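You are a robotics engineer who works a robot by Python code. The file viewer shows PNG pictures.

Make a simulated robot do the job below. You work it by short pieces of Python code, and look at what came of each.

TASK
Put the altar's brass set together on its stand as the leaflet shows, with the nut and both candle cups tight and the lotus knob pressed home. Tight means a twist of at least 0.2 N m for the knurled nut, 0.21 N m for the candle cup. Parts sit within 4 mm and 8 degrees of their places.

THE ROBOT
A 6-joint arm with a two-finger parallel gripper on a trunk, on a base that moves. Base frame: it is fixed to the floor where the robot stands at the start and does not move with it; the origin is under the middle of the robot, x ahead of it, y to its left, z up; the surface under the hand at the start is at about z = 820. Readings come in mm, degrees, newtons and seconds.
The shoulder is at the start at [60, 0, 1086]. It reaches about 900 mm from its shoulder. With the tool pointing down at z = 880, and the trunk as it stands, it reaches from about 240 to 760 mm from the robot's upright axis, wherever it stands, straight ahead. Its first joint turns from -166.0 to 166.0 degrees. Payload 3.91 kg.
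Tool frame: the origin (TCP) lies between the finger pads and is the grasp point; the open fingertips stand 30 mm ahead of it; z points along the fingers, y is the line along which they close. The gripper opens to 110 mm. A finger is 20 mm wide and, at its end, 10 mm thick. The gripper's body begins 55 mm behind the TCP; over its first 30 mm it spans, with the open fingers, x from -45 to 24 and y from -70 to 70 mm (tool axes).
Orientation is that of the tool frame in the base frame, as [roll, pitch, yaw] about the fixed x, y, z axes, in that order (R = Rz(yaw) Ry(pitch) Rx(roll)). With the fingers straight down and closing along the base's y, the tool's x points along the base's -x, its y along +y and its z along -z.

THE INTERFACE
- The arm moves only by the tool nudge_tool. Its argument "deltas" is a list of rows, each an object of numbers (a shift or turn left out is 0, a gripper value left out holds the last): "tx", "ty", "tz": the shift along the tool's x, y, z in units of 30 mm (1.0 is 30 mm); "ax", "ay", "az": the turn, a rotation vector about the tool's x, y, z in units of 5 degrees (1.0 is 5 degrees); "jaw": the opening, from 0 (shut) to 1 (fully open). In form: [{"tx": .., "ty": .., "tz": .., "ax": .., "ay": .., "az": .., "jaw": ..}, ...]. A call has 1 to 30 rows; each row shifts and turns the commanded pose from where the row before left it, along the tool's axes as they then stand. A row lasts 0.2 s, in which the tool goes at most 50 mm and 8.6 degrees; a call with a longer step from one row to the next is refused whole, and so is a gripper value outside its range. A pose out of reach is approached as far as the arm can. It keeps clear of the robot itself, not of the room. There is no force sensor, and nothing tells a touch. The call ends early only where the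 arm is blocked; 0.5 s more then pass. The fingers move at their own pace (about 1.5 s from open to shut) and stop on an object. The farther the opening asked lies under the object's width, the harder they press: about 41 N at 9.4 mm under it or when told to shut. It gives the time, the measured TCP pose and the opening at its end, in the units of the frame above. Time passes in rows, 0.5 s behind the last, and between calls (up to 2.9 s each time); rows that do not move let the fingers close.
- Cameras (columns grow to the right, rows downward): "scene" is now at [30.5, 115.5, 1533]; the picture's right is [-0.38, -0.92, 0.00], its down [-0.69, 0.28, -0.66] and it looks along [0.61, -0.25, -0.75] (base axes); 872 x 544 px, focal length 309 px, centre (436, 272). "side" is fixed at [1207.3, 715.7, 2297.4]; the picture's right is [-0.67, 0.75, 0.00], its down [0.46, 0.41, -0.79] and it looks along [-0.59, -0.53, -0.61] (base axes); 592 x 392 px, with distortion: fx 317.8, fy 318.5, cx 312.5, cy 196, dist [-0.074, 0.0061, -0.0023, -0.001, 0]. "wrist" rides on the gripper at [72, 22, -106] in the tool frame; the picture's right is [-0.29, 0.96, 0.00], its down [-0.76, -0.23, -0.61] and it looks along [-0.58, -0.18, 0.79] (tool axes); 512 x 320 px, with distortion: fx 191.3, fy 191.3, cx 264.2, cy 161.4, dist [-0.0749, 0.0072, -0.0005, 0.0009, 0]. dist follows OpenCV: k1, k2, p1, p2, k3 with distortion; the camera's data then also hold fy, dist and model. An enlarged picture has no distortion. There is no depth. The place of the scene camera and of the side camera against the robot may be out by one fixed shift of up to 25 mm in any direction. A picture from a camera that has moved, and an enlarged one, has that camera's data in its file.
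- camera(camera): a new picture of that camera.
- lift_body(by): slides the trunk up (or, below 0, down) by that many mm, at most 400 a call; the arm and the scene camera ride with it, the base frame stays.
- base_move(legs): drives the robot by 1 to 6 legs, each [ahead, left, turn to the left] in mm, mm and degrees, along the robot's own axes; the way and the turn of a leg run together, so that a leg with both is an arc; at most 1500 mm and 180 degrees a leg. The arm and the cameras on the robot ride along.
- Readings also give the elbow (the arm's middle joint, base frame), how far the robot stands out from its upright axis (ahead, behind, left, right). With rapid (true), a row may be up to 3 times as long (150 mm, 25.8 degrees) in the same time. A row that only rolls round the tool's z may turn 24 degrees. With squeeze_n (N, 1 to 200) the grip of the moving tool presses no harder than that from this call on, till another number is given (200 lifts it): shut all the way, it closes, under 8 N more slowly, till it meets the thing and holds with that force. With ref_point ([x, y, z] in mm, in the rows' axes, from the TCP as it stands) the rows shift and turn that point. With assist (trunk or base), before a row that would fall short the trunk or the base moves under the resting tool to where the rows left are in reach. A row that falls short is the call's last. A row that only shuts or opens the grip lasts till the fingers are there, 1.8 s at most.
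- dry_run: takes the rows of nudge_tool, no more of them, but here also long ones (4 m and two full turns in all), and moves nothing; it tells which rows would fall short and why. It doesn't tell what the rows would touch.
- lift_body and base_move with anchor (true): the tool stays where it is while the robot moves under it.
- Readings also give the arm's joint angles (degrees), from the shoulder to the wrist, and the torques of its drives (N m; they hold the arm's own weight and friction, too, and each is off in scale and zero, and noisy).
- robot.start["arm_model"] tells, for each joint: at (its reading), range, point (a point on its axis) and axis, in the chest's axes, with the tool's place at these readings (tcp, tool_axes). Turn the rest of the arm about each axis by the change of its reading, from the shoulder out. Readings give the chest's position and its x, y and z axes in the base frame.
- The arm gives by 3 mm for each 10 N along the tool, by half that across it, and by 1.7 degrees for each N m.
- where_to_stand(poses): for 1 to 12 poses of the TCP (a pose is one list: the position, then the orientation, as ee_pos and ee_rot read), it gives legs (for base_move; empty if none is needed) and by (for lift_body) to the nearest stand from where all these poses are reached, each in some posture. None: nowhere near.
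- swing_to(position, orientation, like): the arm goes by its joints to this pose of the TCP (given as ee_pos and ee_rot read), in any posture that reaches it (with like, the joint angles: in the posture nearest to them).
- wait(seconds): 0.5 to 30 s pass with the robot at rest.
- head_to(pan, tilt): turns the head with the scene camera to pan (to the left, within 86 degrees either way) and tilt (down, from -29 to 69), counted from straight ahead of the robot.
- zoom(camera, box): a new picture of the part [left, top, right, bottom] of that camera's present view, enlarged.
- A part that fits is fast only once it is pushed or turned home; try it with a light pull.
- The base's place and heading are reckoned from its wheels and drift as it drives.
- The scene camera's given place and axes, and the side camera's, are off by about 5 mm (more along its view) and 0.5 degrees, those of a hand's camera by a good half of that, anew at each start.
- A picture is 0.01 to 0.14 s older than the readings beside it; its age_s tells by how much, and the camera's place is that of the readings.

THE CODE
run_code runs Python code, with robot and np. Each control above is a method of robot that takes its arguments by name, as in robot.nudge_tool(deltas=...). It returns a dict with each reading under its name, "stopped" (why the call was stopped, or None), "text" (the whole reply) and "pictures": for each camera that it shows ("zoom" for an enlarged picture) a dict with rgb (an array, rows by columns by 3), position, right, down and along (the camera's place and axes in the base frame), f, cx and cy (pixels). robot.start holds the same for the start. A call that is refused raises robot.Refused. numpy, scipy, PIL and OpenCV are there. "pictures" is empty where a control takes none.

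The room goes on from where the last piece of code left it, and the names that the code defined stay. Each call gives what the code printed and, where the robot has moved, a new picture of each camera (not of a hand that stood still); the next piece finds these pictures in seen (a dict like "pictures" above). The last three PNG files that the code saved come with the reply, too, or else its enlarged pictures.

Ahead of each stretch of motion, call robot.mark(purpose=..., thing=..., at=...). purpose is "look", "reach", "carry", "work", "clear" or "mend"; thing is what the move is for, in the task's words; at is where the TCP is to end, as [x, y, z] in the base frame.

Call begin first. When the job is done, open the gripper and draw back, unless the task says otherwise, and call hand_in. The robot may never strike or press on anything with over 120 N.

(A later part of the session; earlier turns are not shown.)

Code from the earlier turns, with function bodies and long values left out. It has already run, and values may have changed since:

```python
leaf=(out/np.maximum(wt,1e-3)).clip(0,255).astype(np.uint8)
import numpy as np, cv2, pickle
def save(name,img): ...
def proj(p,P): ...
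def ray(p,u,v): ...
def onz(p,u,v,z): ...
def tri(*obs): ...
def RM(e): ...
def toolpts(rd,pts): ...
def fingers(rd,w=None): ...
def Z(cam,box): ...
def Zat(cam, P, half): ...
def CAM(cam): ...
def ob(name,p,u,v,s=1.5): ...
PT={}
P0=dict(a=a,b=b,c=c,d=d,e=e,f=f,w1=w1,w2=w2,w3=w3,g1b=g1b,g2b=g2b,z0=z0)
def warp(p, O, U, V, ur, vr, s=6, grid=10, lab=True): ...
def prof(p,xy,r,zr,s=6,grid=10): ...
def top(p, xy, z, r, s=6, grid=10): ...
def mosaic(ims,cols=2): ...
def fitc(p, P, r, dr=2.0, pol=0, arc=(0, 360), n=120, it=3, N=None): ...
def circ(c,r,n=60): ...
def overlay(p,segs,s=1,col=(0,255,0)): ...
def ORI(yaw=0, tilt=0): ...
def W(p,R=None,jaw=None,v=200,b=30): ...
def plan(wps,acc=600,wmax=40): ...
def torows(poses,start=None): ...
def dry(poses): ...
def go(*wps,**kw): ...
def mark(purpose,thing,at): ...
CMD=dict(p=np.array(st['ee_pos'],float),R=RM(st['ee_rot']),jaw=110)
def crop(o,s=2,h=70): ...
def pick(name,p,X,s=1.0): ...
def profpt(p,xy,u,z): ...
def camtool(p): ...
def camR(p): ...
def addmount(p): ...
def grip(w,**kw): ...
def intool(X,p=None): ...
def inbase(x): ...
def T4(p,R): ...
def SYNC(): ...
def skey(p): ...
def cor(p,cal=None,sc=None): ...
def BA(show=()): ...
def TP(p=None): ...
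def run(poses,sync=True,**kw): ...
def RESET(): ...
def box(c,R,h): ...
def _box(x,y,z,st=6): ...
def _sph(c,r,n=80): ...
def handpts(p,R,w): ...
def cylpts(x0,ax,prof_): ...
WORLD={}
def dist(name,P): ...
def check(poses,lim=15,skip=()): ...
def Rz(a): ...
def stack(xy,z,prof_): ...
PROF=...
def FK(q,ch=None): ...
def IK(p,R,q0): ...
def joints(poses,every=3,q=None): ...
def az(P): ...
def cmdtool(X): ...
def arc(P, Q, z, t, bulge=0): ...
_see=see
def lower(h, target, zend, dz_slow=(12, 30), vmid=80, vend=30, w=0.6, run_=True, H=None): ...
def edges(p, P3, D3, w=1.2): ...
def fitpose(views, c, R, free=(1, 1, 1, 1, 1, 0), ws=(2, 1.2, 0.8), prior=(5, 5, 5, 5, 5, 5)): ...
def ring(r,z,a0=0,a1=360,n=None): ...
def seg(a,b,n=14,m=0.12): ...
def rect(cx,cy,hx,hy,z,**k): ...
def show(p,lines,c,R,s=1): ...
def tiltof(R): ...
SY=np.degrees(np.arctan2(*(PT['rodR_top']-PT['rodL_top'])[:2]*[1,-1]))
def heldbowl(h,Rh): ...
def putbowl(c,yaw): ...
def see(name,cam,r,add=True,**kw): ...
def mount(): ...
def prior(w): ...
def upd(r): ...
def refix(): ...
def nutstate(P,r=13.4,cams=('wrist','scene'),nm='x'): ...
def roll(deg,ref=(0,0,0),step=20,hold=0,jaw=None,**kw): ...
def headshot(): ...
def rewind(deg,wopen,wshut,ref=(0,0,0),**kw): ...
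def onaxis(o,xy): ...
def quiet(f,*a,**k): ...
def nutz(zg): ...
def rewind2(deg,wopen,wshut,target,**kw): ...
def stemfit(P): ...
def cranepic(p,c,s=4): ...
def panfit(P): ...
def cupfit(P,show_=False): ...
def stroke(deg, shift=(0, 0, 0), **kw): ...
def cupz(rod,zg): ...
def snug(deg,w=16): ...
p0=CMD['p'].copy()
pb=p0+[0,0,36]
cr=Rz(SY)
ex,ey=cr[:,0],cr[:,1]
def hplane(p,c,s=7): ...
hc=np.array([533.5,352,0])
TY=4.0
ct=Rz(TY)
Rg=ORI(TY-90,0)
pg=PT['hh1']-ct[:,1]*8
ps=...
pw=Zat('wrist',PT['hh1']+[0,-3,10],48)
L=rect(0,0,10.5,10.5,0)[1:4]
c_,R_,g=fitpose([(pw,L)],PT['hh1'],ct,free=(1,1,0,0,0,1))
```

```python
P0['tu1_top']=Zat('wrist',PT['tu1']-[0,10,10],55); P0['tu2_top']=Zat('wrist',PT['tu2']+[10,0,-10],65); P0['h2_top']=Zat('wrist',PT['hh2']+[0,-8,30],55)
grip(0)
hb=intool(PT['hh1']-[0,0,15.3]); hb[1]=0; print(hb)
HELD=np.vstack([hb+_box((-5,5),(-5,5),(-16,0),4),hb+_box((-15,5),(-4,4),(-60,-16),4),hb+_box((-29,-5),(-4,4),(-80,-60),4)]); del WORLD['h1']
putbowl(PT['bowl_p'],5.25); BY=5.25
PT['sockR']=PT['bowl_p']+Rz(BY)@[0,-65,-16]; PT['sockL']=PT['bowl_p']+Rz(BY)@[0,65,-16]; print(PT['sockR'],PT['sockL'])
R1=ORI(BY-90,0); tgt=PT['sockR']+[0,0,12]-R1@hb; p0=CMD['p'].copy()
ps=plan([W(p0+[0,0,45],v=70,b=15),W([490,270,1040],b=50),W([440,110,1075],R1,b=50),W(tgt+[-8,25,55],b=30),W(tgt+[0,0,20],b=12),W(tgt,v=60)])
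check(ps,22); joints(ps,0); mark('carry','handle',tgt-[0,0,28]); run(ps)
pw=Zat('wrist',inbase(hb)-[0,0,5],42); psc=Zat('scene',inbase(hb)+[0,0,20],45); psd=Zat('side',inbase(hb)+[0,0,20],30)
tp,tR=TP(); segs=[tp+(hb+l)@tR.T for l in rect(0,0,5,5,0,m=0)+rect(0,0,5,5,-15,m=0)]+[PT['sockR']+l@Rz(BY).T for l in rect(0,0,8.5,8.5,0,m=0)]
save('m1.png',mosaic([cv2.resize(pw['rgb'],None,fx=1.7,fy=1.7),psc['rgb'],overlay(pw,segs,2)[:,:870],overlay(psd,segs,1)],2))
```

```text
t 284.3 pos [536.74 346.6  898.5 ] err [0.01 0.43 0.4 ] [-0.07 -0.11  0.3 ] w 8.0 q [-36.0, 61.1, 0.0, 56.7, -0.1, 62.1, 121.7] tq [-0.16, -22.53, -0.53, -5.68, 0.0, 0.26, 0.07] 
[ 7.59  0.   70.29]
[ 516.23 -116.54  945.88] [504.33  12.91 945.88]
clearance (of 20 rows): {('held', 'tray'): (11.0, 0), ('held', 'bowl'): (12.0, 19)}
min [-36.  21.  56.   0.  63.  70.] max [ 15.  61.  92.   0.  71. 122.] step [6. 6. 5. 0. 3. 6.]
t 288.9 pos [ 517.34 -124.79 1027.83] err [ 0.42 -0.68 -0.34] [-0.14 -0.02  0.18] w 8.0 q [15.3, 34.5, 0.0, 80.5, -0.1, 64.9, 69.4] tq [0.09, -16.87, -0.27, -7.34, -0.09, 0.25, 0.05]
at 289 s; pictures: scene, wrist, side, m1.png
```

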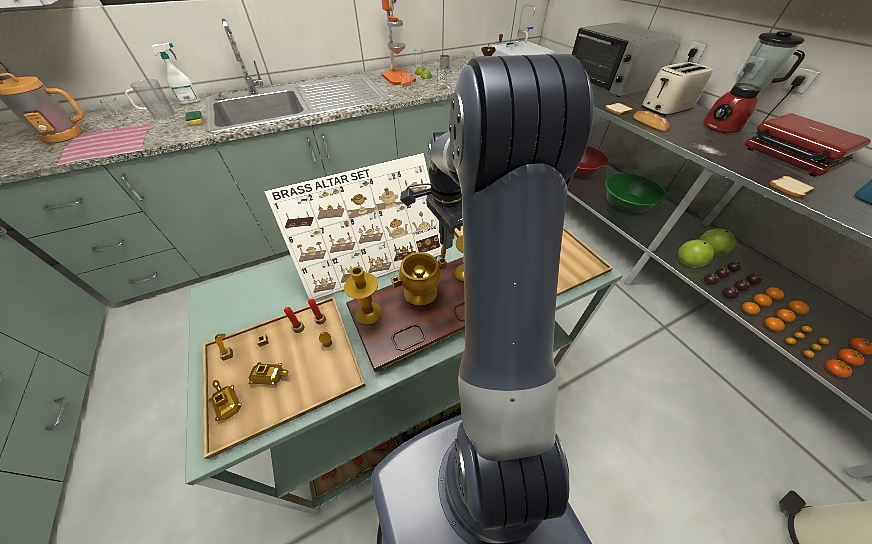

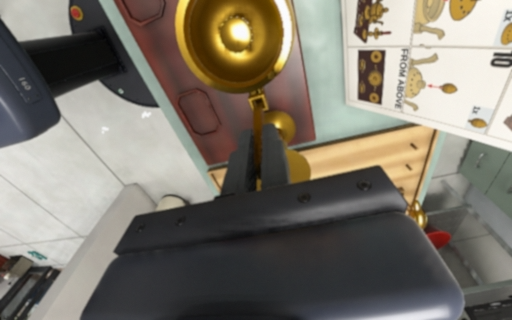

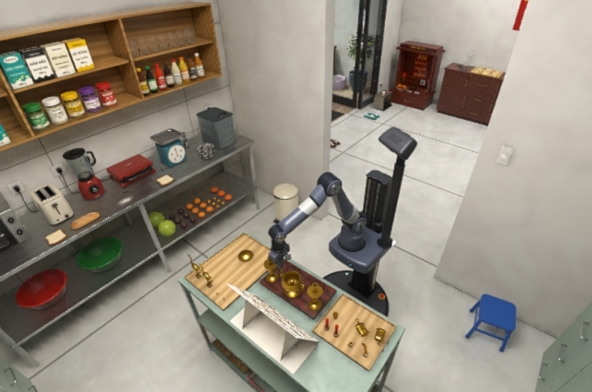

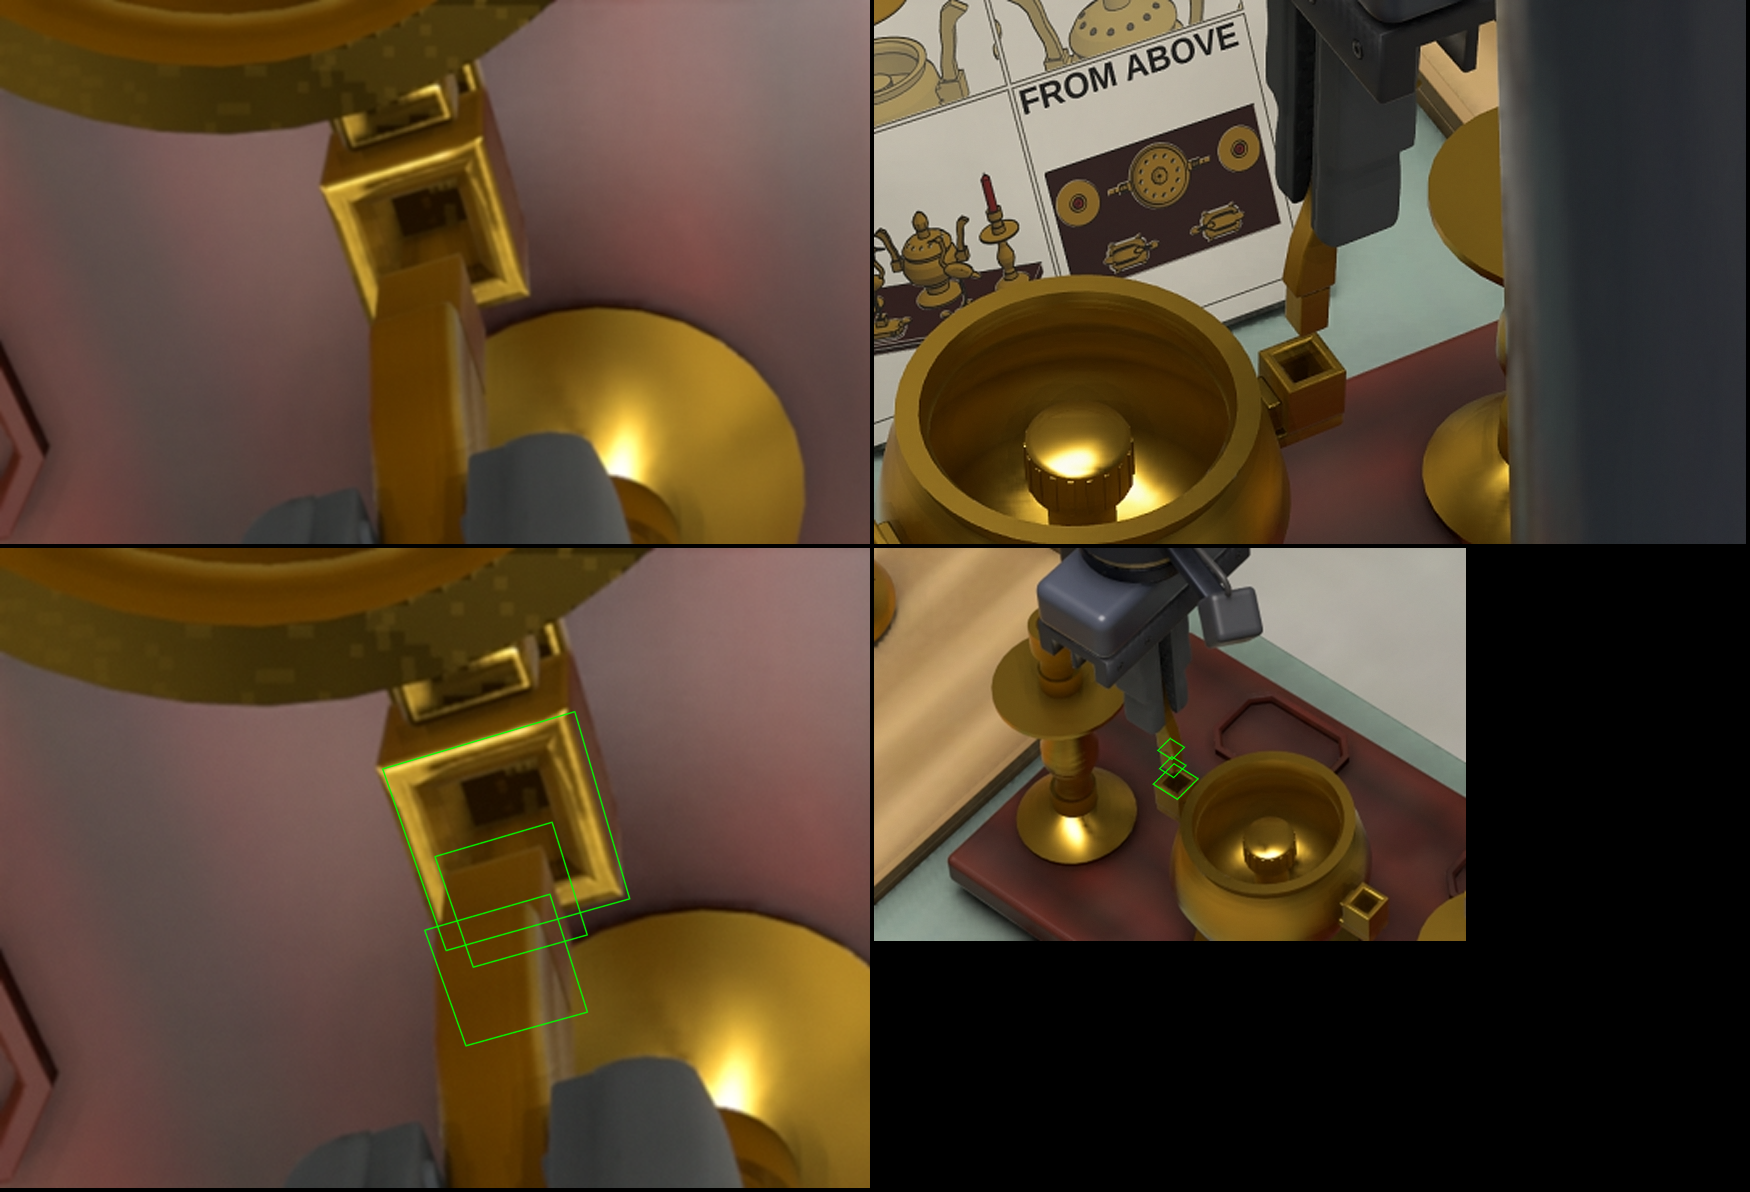

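```python
cb=Rz(BY); Hb=inbase(hb); print(Hb)
psc=Zat('scene',Hb+[0,0,5],25)
ims=[warp(psc,[*(PT['sockR']+cb[:,0]*((Hb-PT['sockR'])@cb[:,0]-4))[:2],0],-cb[:,1],[0,0,1],(-15,15),(948,990),14,2),
     warp(psc,PT['sockR'],-cb[:,1],cb[:,0],(-14,14),(-14,14),14,2),warp(pw,PT['sockR'],-cb[:,1],cb[:,0],(-14,14),(-14,14),14,2),warp(pw,[*PT['sockR'][:2],Hb[2]],-cb[:,1],cb[:,0],(-14,14),(-14,14),14,2)]
save('m1.png',mosaic(ims,4))
```

```text
[ 516.65 -117.41  957.52]
at 289 s; pictures: m1.png
```

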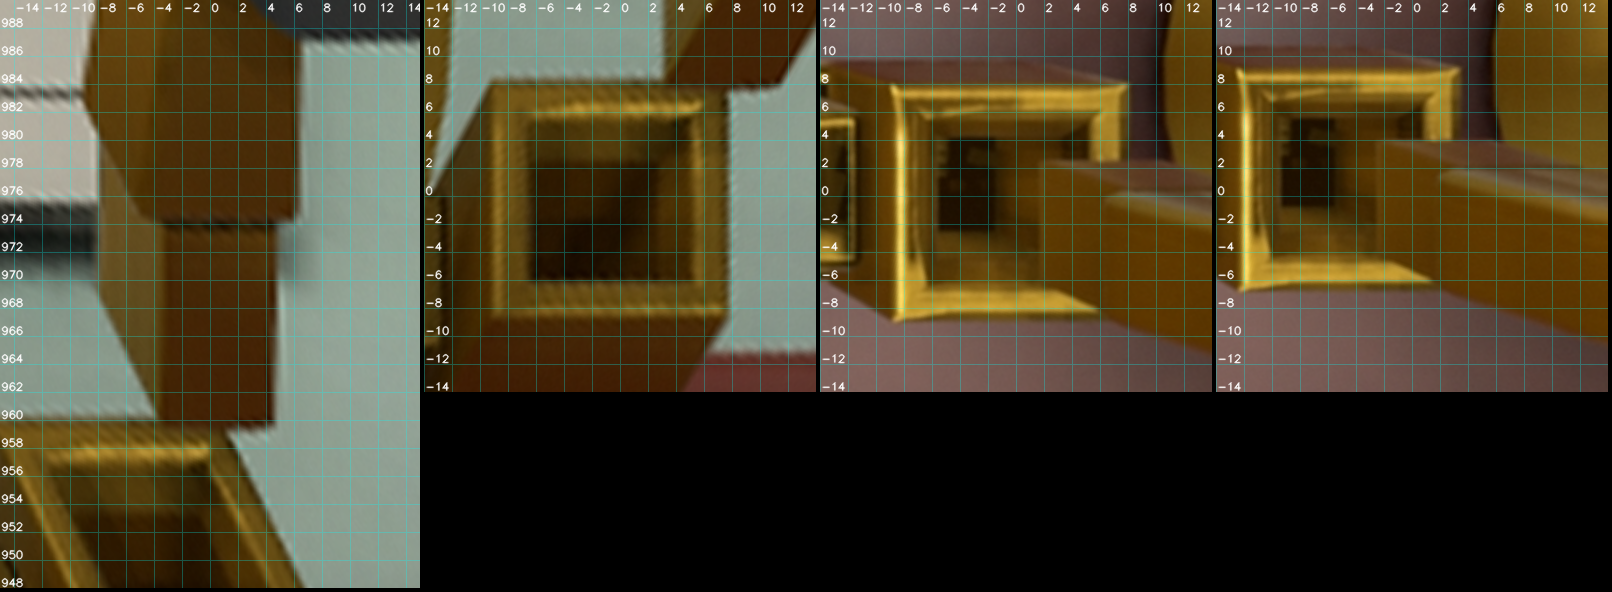

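```python
hb=intool(np.array([*(PT['sockR']-cb[:,1]*0.55+cb[:,0]*0.2)[:2],959.5])); print(hb)
target=PT['sockR']+cb[:,1]*0.55-cb[:,0]*0.25
ps=lower(hb,target,930.8,dz_slow=(9,24),w=0.85,vend=20)
psc=Zat('scene',PT['sockR']+[0,0,5],25); pw=Zat('wrist',PT['sockR'],42)
save('m1.png',mosaic([warp(psc,[*(PT['sockR']-cb[:,0]*4.2)[:2],0],-cb[:,1],[0,0,1],(-15,15),(935,965),12,2),pw['rgb']],4))
```

```text
[ 7.93 -0.14 68.31]
shift [-0.49  0.93  0.  ] down 28.976154832804127
clearance (of 7 rows): {('held', 'bowl'): (-10.5, 4)}
t 290.6 pos [ 516.71 -123.39 1000.25] err [ 0.27 -0.18  1.13] [-0.13 -0.05  0.04] w 8.0 q [15.2, 36.6, 0.0, 82.5, -0.1, 60.7, 69.5] tq [-0.23, -15.49, -0.29, -5.9, -0.12, 0.08, 0.08]
at 291 s; pictures: scene, wrist, side, m1.png
```

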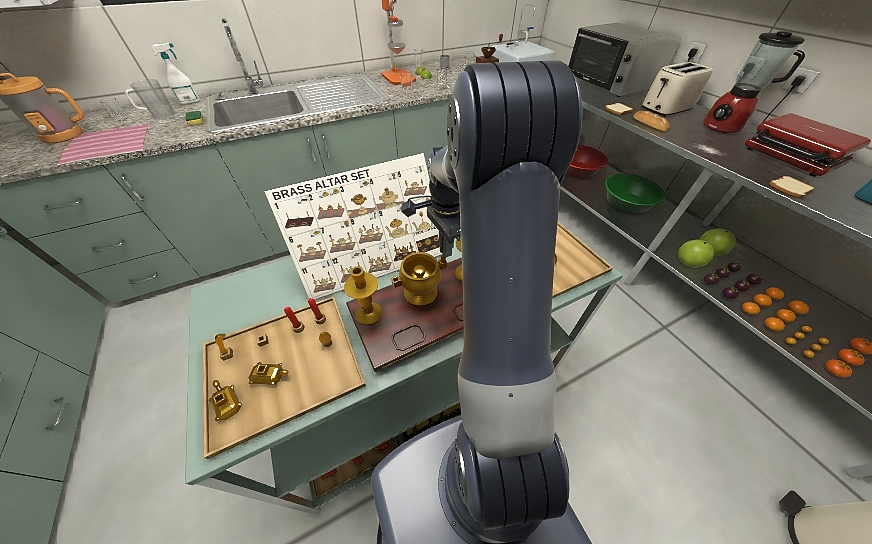

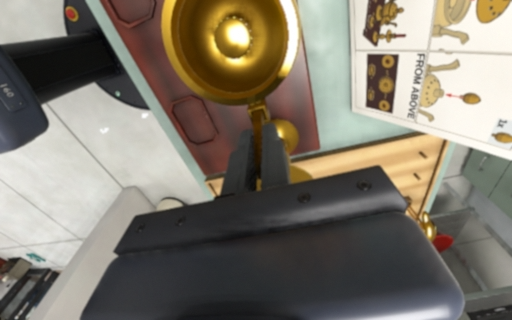

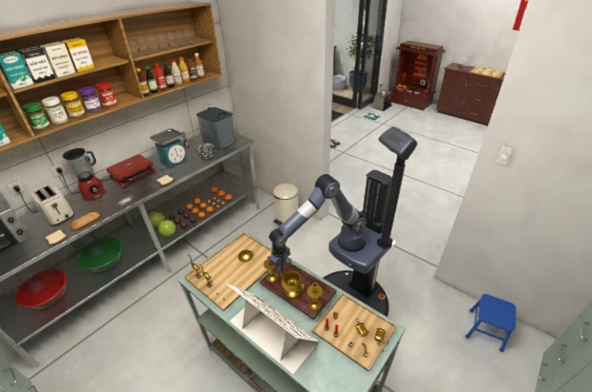

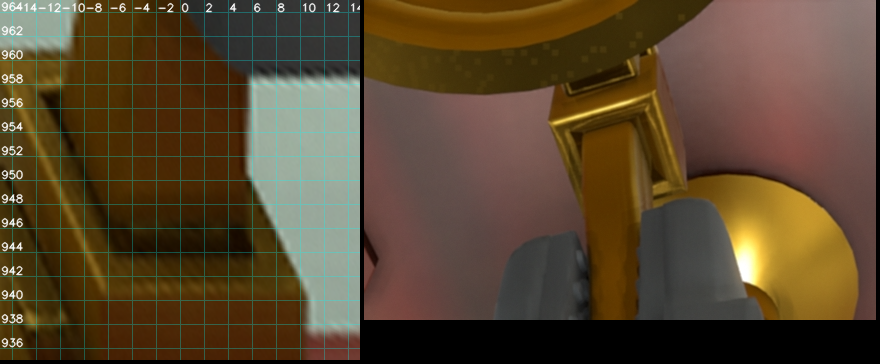

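```python
HELD=None
def puthandle(name,c,sg):
    bx=lambda u,z,h_:('b',np.array([c[0],c[1],0])-sg*cb[:,1]*u+[0,0,z],cb,np.array(h_,float))
    WORLD[name]=[bx(5,967,[4.5,10,22]),bx(16,999,[4.5,13,11])]
puthandle('hR',PT['sockR'],1)
p0=CMD['p'].copy(); pb=p0+[0,0,58]
mark('clear','handle',pb); grip(26); go(W(pb,v=120))
psc=Zat('scene',PT['sockR']+[0,0,30],35); pw=Zat('wrist',PT['sockR']+[0,-8,30],50); psd=Zat('side',PT['sockR']+[0,0,30],25)
def hp(p,c,sg,off=-4.2,s=6): return warp(p,[*(c+cb[:,0]*off)[:2],0],-cb[:,1],[0,0,1],(-15,40) if sg>0 else (-40,15),(930,1020),s,5)
save('m1.png',mosaic([hp(psc,PT['sockR'],1),warp(P0['hs2'],[*(PT['hh1']-ct[:,0]*4)[:2],102.5*0],-ct[:,1],[0,0,1],(-15,40),(828.3,918.3),6,5),pw['rgb'],psd['rgb']],4))
```

```text
t 291.9 pos [ 517.02 -123.4   997.95] err [ 0.58 -0.18 -1.16] [-0.19 -0.03  0.  ] w 25.8 q [15.1, 36.8, 0.0, 82.7, -0.1, 60.5, 69.6] tq [-0.4, -15.64, -0.31, -6.0, -0.01, 0.07, 0.06] 
t 293.1 pos [ 516.68 -123.34 1056.66] err [ 0.23 -0.12 -0.45] [-0.1   0.01 -0.  ] w 25.8 q [15.2, 32.2, 0.0, 78.6, -0.1, 69.1, 69.5] tq [-0.3, -14.83, -0.47, -7.38, -0.09, 0.21, 0.12]
at 293 s; pictures: scene, wrist, side, m1.png
```

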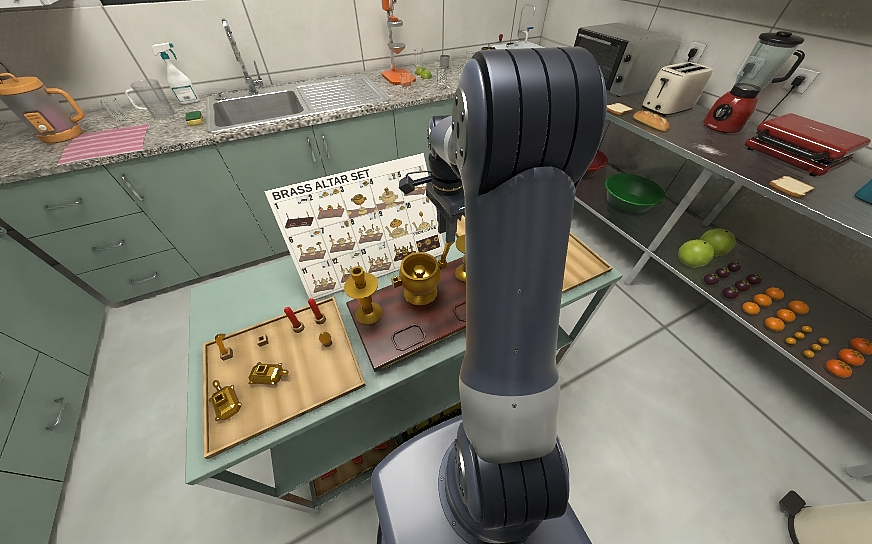

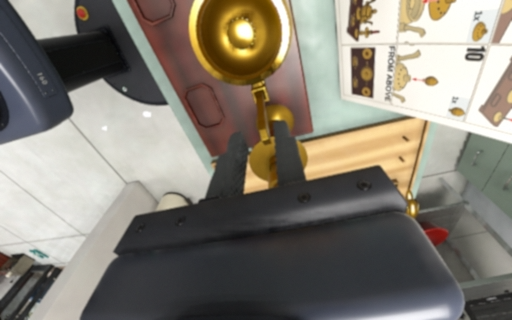

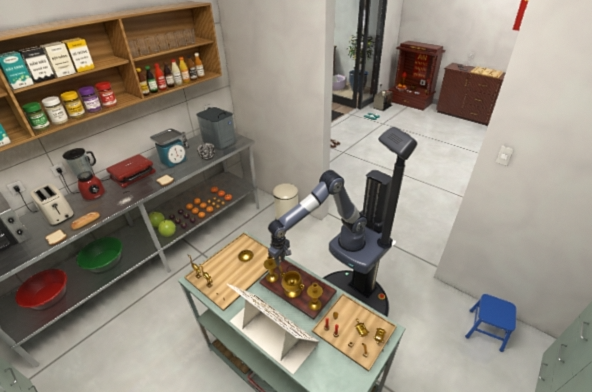

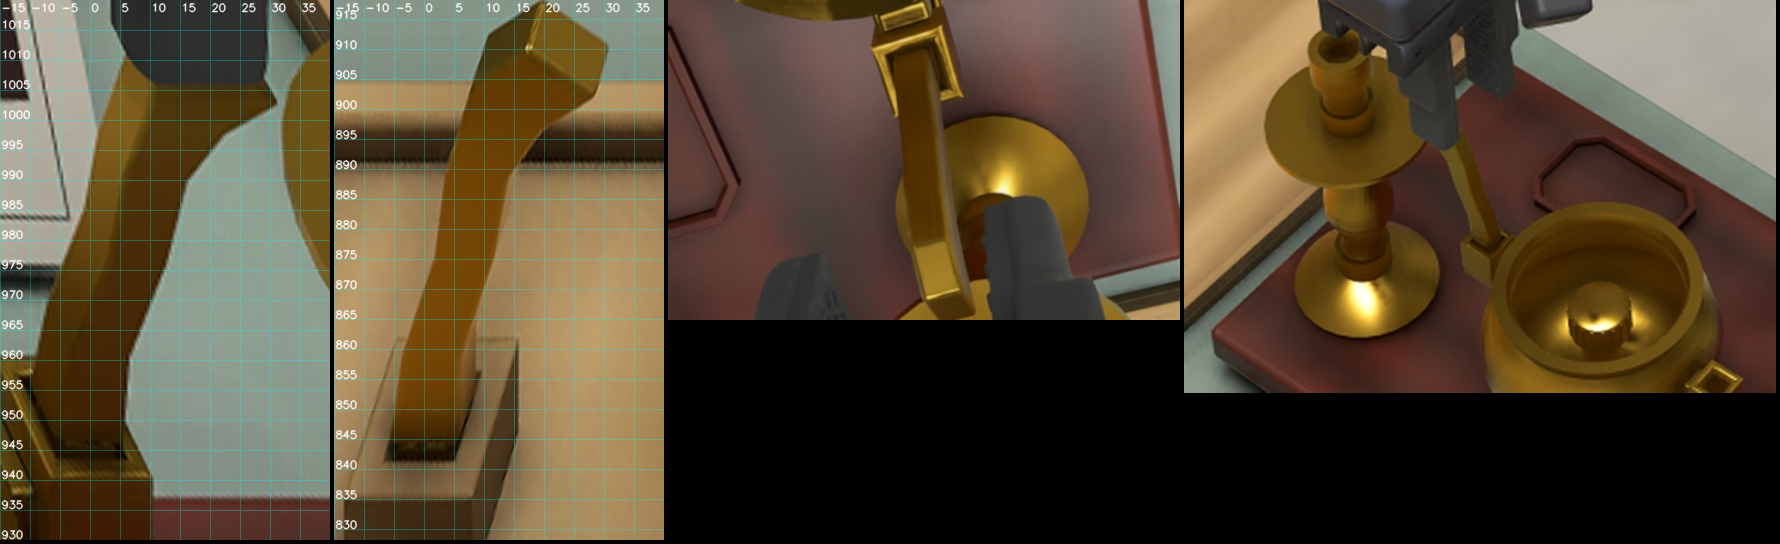

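```python
Rg=ORI(TY-90,0); pg=PT['hh2']-ct[:,1]*8; pg[2]=898
ps=plan([W(pb+[-8,30,25],b=20),W([470,110,1090],b=60),W(pg+[-10,-50,130],Rg,28,b=45),W(pg+[0,0,50],v=150,b=15),W(pg,v=70)])
check(ps,22); mark('reach','handle',pg); run(ps)
pw=Zat('wrist',PT['hh2']+[0,-3,10],48); im0=warp(pw,PT['hh2'],-ct[:,1],ct[:,0],(-14,14),(-14,14),12,2); print(intool(PT['hh2']))
grip(0)
hb=intool(PT['hh2']-[0,0,13.3]); hb[1]=0; hb[0]+=0.3; print(hb)
HELD=np.vstack([hb+_box((-4,4),(-4,4),(-14,0),4),hb+_box((-15,5),(-4,4),(-58,-14),4),hb+_box((-29,-5),(-4,4),(-80,-58),4)]); del WORLD['h2']
R1=ORI(BY+90,0); tgt=PT['sockL']+[0,0,12]-R1@hb; p0=CMD['p'].copy()
ps=plan([W(p0+[0,0,45],v=70,b=15),W([480,320,1030],ORI(-30,0),b=50),W([425,130,1085],ORI(45,0),b=50),W(tgt+[-20,0,65],R1,b=30),W(tgt+[0,0,20],b=12),W(tgt,v=60)])
check(ps,25); joints(ps,0); mark('carry','handle',tgt-[0,0,28]); run(ps)
def sockviews(S,Hb):
    psc=Zat('scene',Hb+[0,0,5],25); pw=Zat('wrist',Hb-[0,0,5],42)
    return [warp(psc,[*(S+cb[:,0]*((Hb-S)@cb[:,0]-4))[:2],0],-cb[:,1],[0,0,1],(-15,15),(948,984),12,2),
     warp(psc,S,-cb[:,1],cb[:,0],(-14,14),(-14,14),12,2),warp(pw,S,-cb[:,1],cb[:,0],(-14,14),(-14,14),12,2),warp(pw,[*S[:2],Hb[2]],-cb[:,1],cb[:,0],(-14,14),(-14,14),12,2)]
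Hb=inbase(hb); print(Hb,(Hb-PT['sockL'])@cb)
save('m1.png',mosaic([im0]+sockviews(PT['sockL'],Hb),5))
```

```text
clearance (of 21 rows): {('finger', 'h2'): (9.5, 20)}
t 298.3 pos [531.14 425.87 897.51] err [-0.22  0.05 -0.49] [ 0.13 -0.05  0.06] w 28.0 q [-42.1, 68.4, 0.0, 41.7, 0.1, 69.6, 127.9] tq [0.24, -24.16, -0.38, -7.49, -0.03, 0.16, 0.01] 
[ 7.82  0.17 54.03]
t 299.1 pos [530.66 425.11 896.87] err [-0.52 -0.67 -1.1 ] [ 0.01 -0.07  0.05] w 7.8 q [-42.0, 68.4, 0.0, 41.8, 0.0, 69.6, 127.9] tq [-0.58, -23.79, -0.38, -7.11, 0.13, 0.17, 0.08] 
[ 8.95  0.   66.67]
clearance (of 30 rows): {('held', 'tray'): (14.3, 0), ('held', 'bowl'): (12.0, 29)}
min [-42.  19.  40.   0.  62. -92.] max [ -3.  68.  92.   0.  74. 128.] step [ 3.  4.  5.  0.  3. 11.]
t 305.4 pos [ 502.66   21.51 1023.94] err [-0.85 -0.31 -0.62] [-0.23  0.1   0.08] w 7.8 q [-2.8, 30.8, 0.0, 87.3, -0.2, 62.0, -92.5] tq [-0.36, -15.17, -0.36, -6.62, -0.1, 0.12, 0.09] 
[503.38  12.33 957.3 ] [-1.   -0.49 11.42]
at 305 s; pictures: scene, wrist, side, m1.png
```

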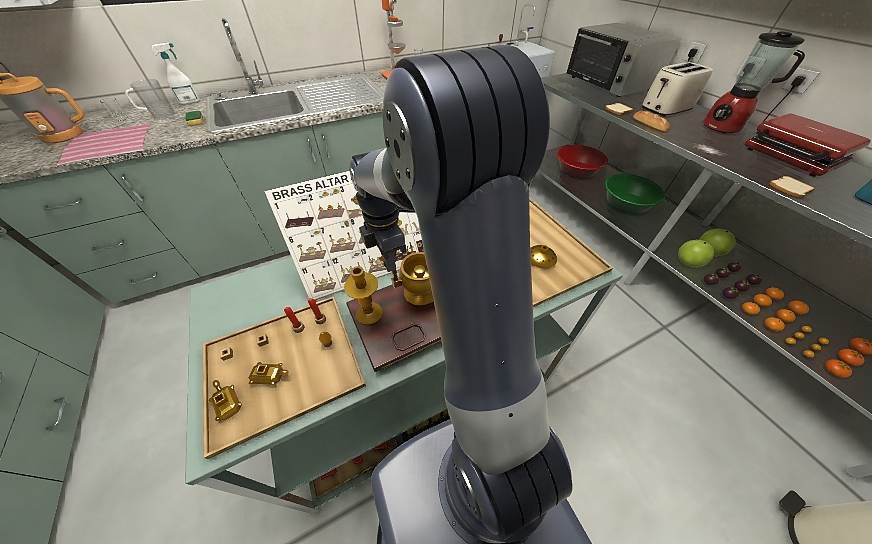

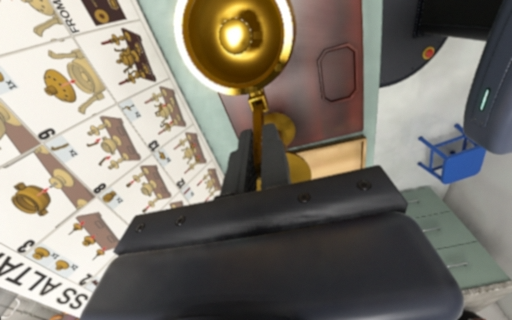

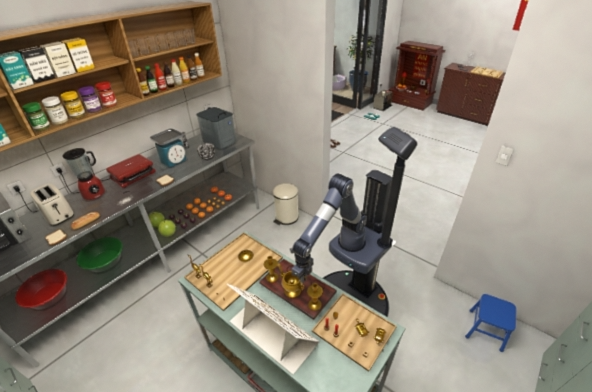

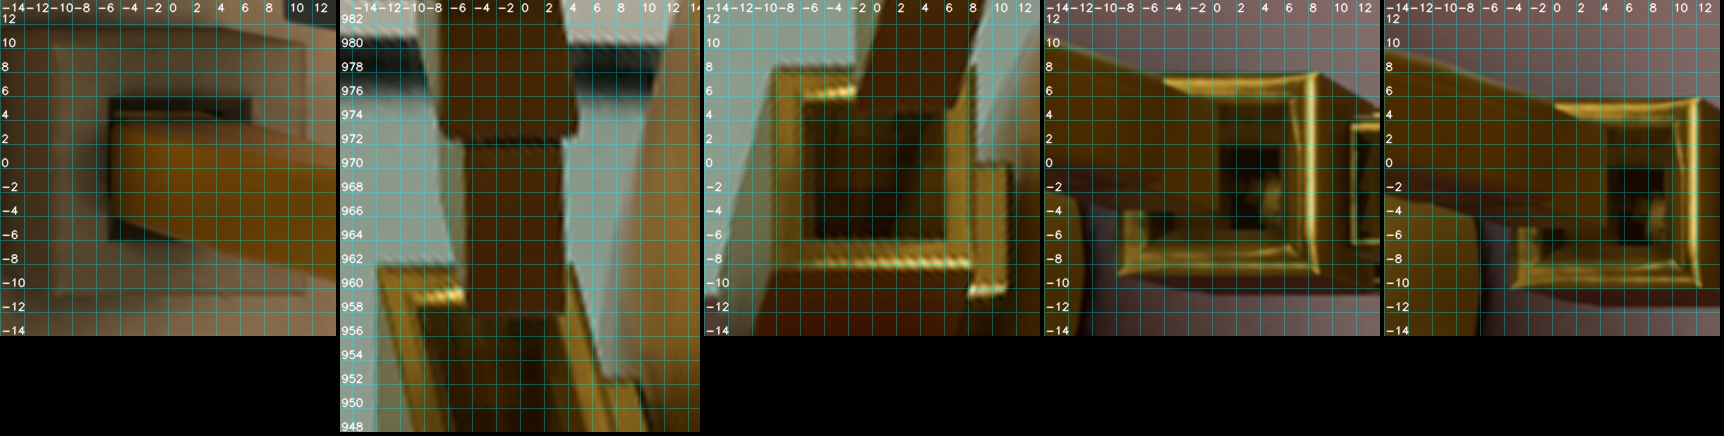

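```python
Hb=np.array([*(PT['sockL']+cb[:,1]*0.3-cb[:,0]*0.7)[:2],957.6]); hb=intool(Hb); print(hb)
target=PT['sockL']-cb[:,1]*0.1
ps=lower(hb,target,930.6,dz_slow=(9,24),w=0.85,vend=20)
zb=inbase(hb)[2]; print('bottom',zb); assert zb<933.2
psc=Zat('scene',PT['sockL']+[0,0,5],25); im0=warp(psc,[*(PT['sockL']-cb[:,0]*4)[:2],0],-cb[:,1],[0,0,1],(-15,15),(935,965),12,2)
HELD=None; puthandle('hL',PT['sockL'],-1)
p0=CMD['p'].copy(); pb=p0+[0,0,60]
mark('clear','handle',pb); grip(26); go(W(pb,v=120))
psc=Zat('scene',PT['sockL']+[0,0,30],35); pw=Zat('wrist',PT['sockL']+[0,8,30],50); psd=Zat('side',PT['bowl_p']+[0,0,10],35)
o=see('bowl_p','wrist',40,search=2.5,mingood=0.7,half=70)
save('m1.png',mosaic([im0,hp(psc,PT['sockL'],-1,-4),pw['rgb'],psd['rgb']],4))
```

```text
[ 8.16 -0.3  66.37]
shift [ 0.59 -0.42  0.  ] down 27.571224423167905
clearance (of 6 rows): {('held', 'bowl'): (-9.7, 4)}
t 306.8 pos [504.36  20.85 999.38] err [ 0.27 -0.57  2.42] [-0.1   0.12  0.05] w 7.8 q [-2.6, 33.2, 0.0, 88.5, -0.1, 58.4, -92.6] tq [0.55, -12.2, -0.49, -5.56, -0.51, -0.41, 0.02] 
bottom 933.0303075447555
t 307.4 pos [504.33  20.46 996.16] err [ 0.24 -0.96 -0.81] [-0.13  0.18  0.04] w 25.8 q [-2.6, 33.5, 0.0, 88.6, -0.1, 58.0, -92.6] tq [0.04, -15.65, -0.19, -6.14, -0.14, 0.04, 0.11] 
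t 309.4 pos [ 504.48   21.27 1056.1 ] err [ 0.4  -0.16 -0.87] [-0.16  0.16  0.04] w 25.8 q [-2.7, 28.4, 0.0, 84.6, -0.1, 67.1, -92.6] tq [0.15, -14.64, -0.11, -7.0, -0.06, 0.15, 0.04] 
bowl_p wrist [510.55 -51.11 961.93] off [0.27 0.71 0.05] r 39.77 good 0.82
at 309 s; pictures: scene, wrist, side, m1.png
```

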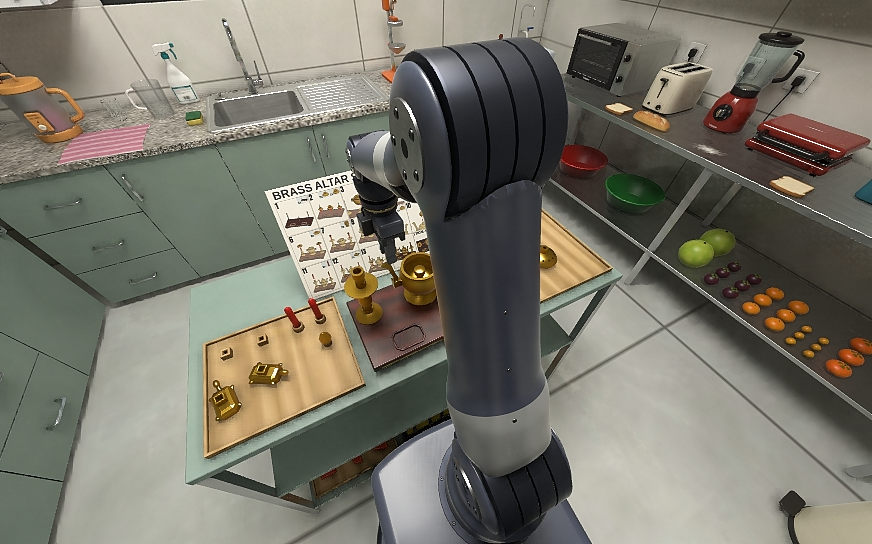

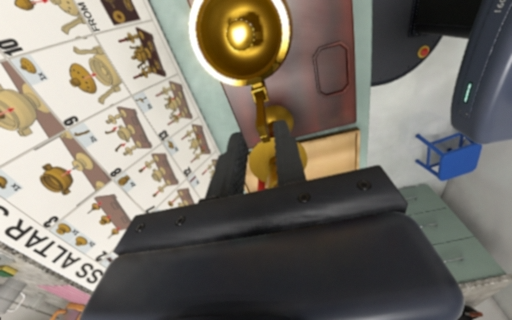

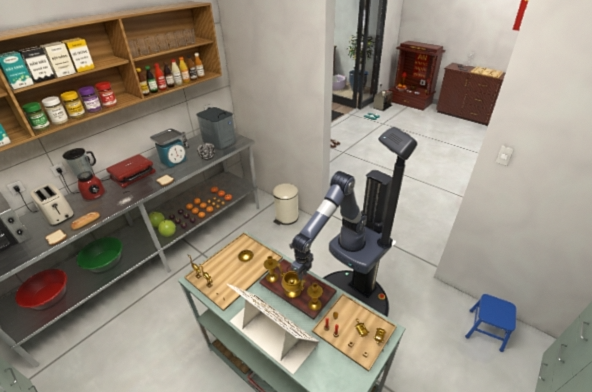

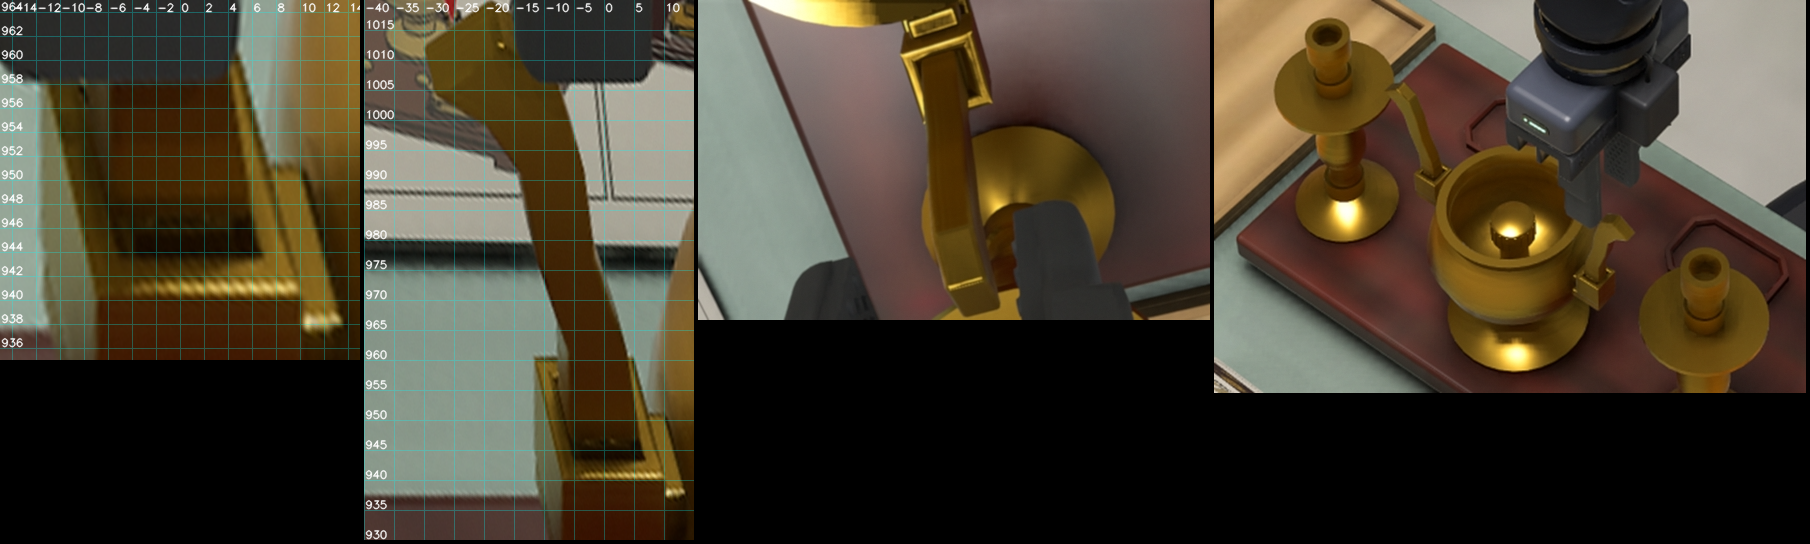

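```python
BA(['lid','bowl_p']); SYNC()
Ld=PT['lid']; Rg=ORI(55,0); pg=Ld+[0,0,16.5]
ps=plan([W(pb+[-5,-20,25],b=20),W([490,-200,1095],ORI(78,0),b=60),W(pg+[-3,45,150],Rg,40,b=45),W(pg+[0,0,45],v=150,b=15),W(pg,v=60)])
check(ps,22); joints(ps,0); mark('reach','lid',pg); run(ps)
o=see('lid','wrist',5.3,search=3); print(intool(o['near']))
pw=Zat('wrist',Ld-[0,0,25],70)
save('m1.png',mosaic([cv2.resize(leaf[1370:1650,2060:2540],None,fx=2,fy=2,interpolation=cv2.INTER_CUBIC),top(pw,Ld,Ld[2]-27,52,5),prof(P0['lid_z'],Ld,55,(800,890),4)],3))
```

```text
lid [ 512.26 -446.    874.12] sd [0.27 0.32 0.43] 
bowl_p [510.29 -51.73 961.88] sd [0.18 0.19 0.44] 
stop [-0.23 -0.7   0.74  0.01  0.05 -0.  ]
clearance (of 20 rows): {('finger', 'lid'): (3.8, 19)}
min [  -2.   26.   40.   -0.   68. -102.] max [ 45.  70.  84.   0.  79. -93.] step [5. 5. 7. 0. 2. 2.]
t 314.4 pos [ 514.91 -445.45  891.23] err [2.65 0.56 0.61] [ 0.18  0.09 -0.  ] w 40.1 q [44.5, 69.6, 0.0, 40.6, 0.1, 69.9, -99.6] tq [-0.16, -24.11, -0.15, -6.69, -0.1, 0.16, 0.13] 
lid wrist [ 512.83 -445.89  874.45] off [0.57 0.12 0.33] r 5.25 good 0.9 
[ 1.58  1.4  16.78]
at 314 s; pictures: scene, wrist, side, m1.png
```

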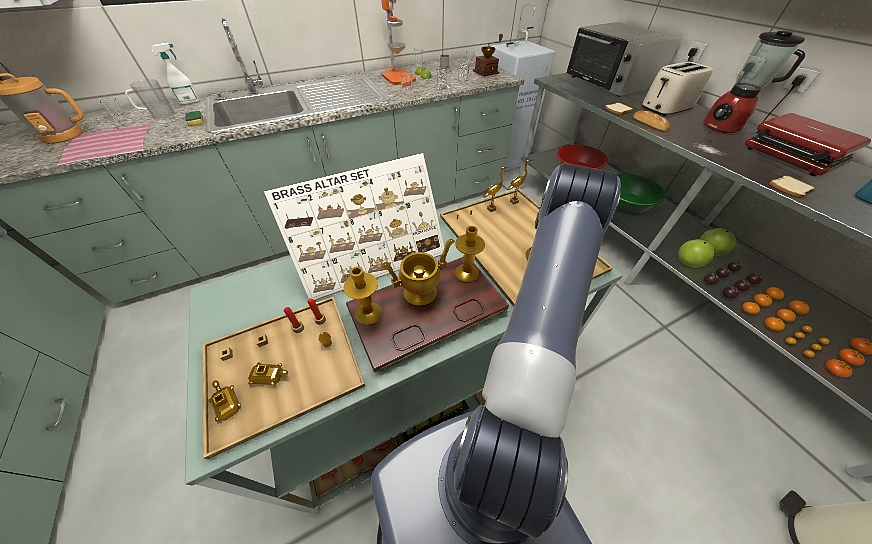

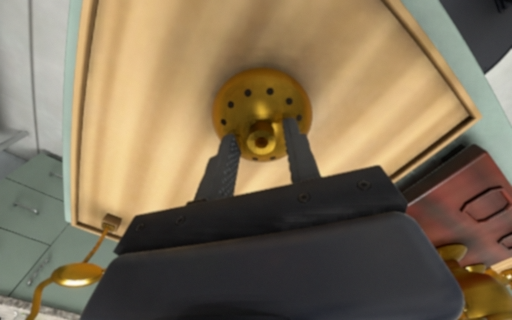

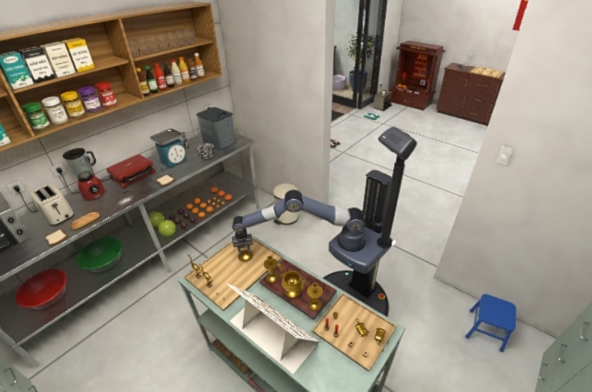

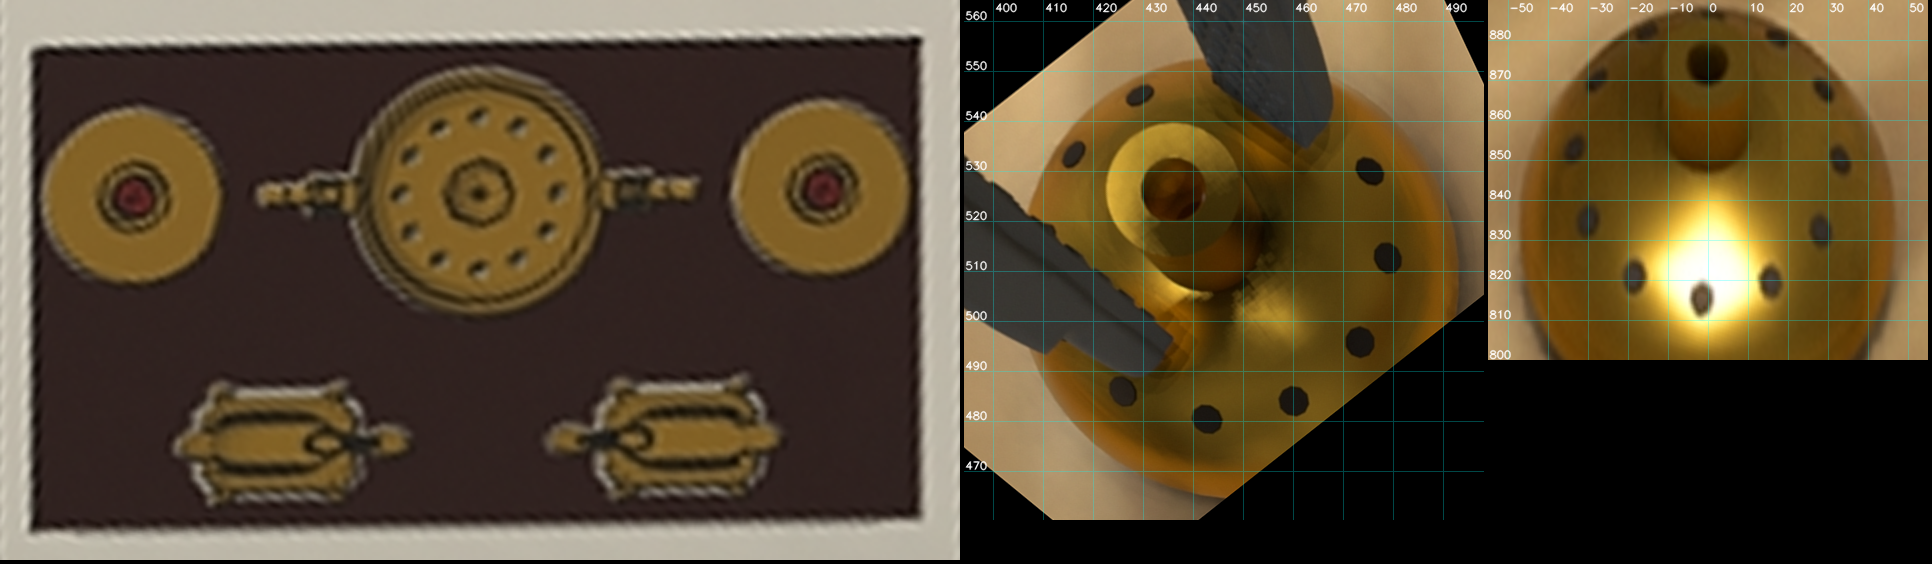

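```python
def lidfit(P):
    o=quiet(_see,'x','wrist',5.3,P=P,search=2.5,add=False,mingood=0.3); P=o['near']
    pw=Zat('wrist',P-[0,0,6],45); y=np.degrees(np.arctan2(-TP()[1][1,0],-TP()[1][0,0]))
    L=[ring(5.3,0),ring(11,0,y+120,y+240),ring(11,0,y-50,y+50)]
    c,R,g=fitpose([(pw,L)],P,np.eye(3),ws=(1.2,0.8,0.6),prior=(2,2,0.5,1,1,1)); print('lid',c,tiltof(R)[0],g,'in tool',intool(c)); return c,R,show(pw,L,c,R)
grip(11)
c_,R_,im0=lidfit(Ld); h=intool(c_); up=TP()[1].T@[0,0,1]; wide0=Zat('wrist',Ld-[0,0,25],70)['rgb']
HELD=cylpts(h,-up,[(11,0),(25,18),(38,28),(47,38),(47,41),(39,46)]); del WORLD['lid']
Bp=PT['bowl_p']; R1=ORI(55+8.2,0); tgt=Bp+[0,0,46+14]-R1@h; p0=CMD['p'].copy()
ps=plan([W(p0+[0,0,80],v=150,b=30),W([505,-300,1100],R1,b=60),W(tgt+[0,-45,70],b=40),W(tgt+[0,0,35],b=15),W(tgt,v=70)])
check(ps,22); mark('carry','lid',tgt-[0,0,20]); run(ps)
c_,R_,im1=lidfit(inbase(h)); pw=Zat('wrist',c_-[0,0,25],70)
psc=Zat('scene',c_-[0,0,45],45); psd=Zat('side',c_-[0,0,45],30)
for n,r in (('cupL',9.35),('cupR',9.35)): o=see(n,'wrist',r,search=2.5,mingood=0.7,rtol=0.2)
BA(); SYNC(); print(inbase(h),Bp)
segs=[circ(inbase(h)-[0,0,z_],47) for z_ in (40,)]+[circ(Bp,46)]
save('m1.png',mosaic([wide0,pw['rgb'],overlay(psd,segs),overlay(psc,segs)],3))
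```

```text
t 315.2 pos [ 514.89 -445.75  891.3 ] err [2.37 0.2  0.53] [ 0.21  0.13 -0.03] w 21.6 q [44.5, 69.7, 0.0, 40.4, 0.1, 70.0, -99.6] tq [-0.03, -23.91, -0.56, -7.07, -0.12, 0.24, 0.04] 
lid [ 513.86 -447.32  874.56] [0.58 0.4 ] 0.93 in tool [ 1.9  -0.12 16.73]
clearance (of 18 rows): {('held', 'tray'): (12.6, 0), ('held', 'cupR'): (21.0, 9), ('held', 'hR'): (13.2, 17), ('held', 'hL'): (13.4, 17), ('held', 'bowl'): (13.8, 17)}
t 319.8 pos [ 510.07  -50.1  1039.23] err [-0.96 -0.12  0.62] [ 0.12 -0.14  0.04] w 21.6 q [6.5, 30.6, 0.0, 84.5, 0.2, 64.7, -69.8] tq [0.43, -15.65, -0.27, -8.12, -0.09, 0.13, 0.01] 
lid [ 509.35  -51.81 1022.48] [0.18 0.33] 0.95 in tool [ 1.9  -0.1  16.75]
cupL wrist [ 497.11   93.72 1016.86] off [-0.36 -0.36 -0.66] r 9.6 good 0.57 BAD
   not used
cupR wrist [ 523.51 -196.87 1018.02] off [ 0.12 -0.42  0.36] r 9.34 good 0.74 
stop [-0.27 -0.13 -0.23  0.03 -0.03  0.06]
[ 509.34  -51.61 1022.39] [510.29 -51.73 961.88]
at 320 s; pictures: scene, wrist, side, m1.png
```

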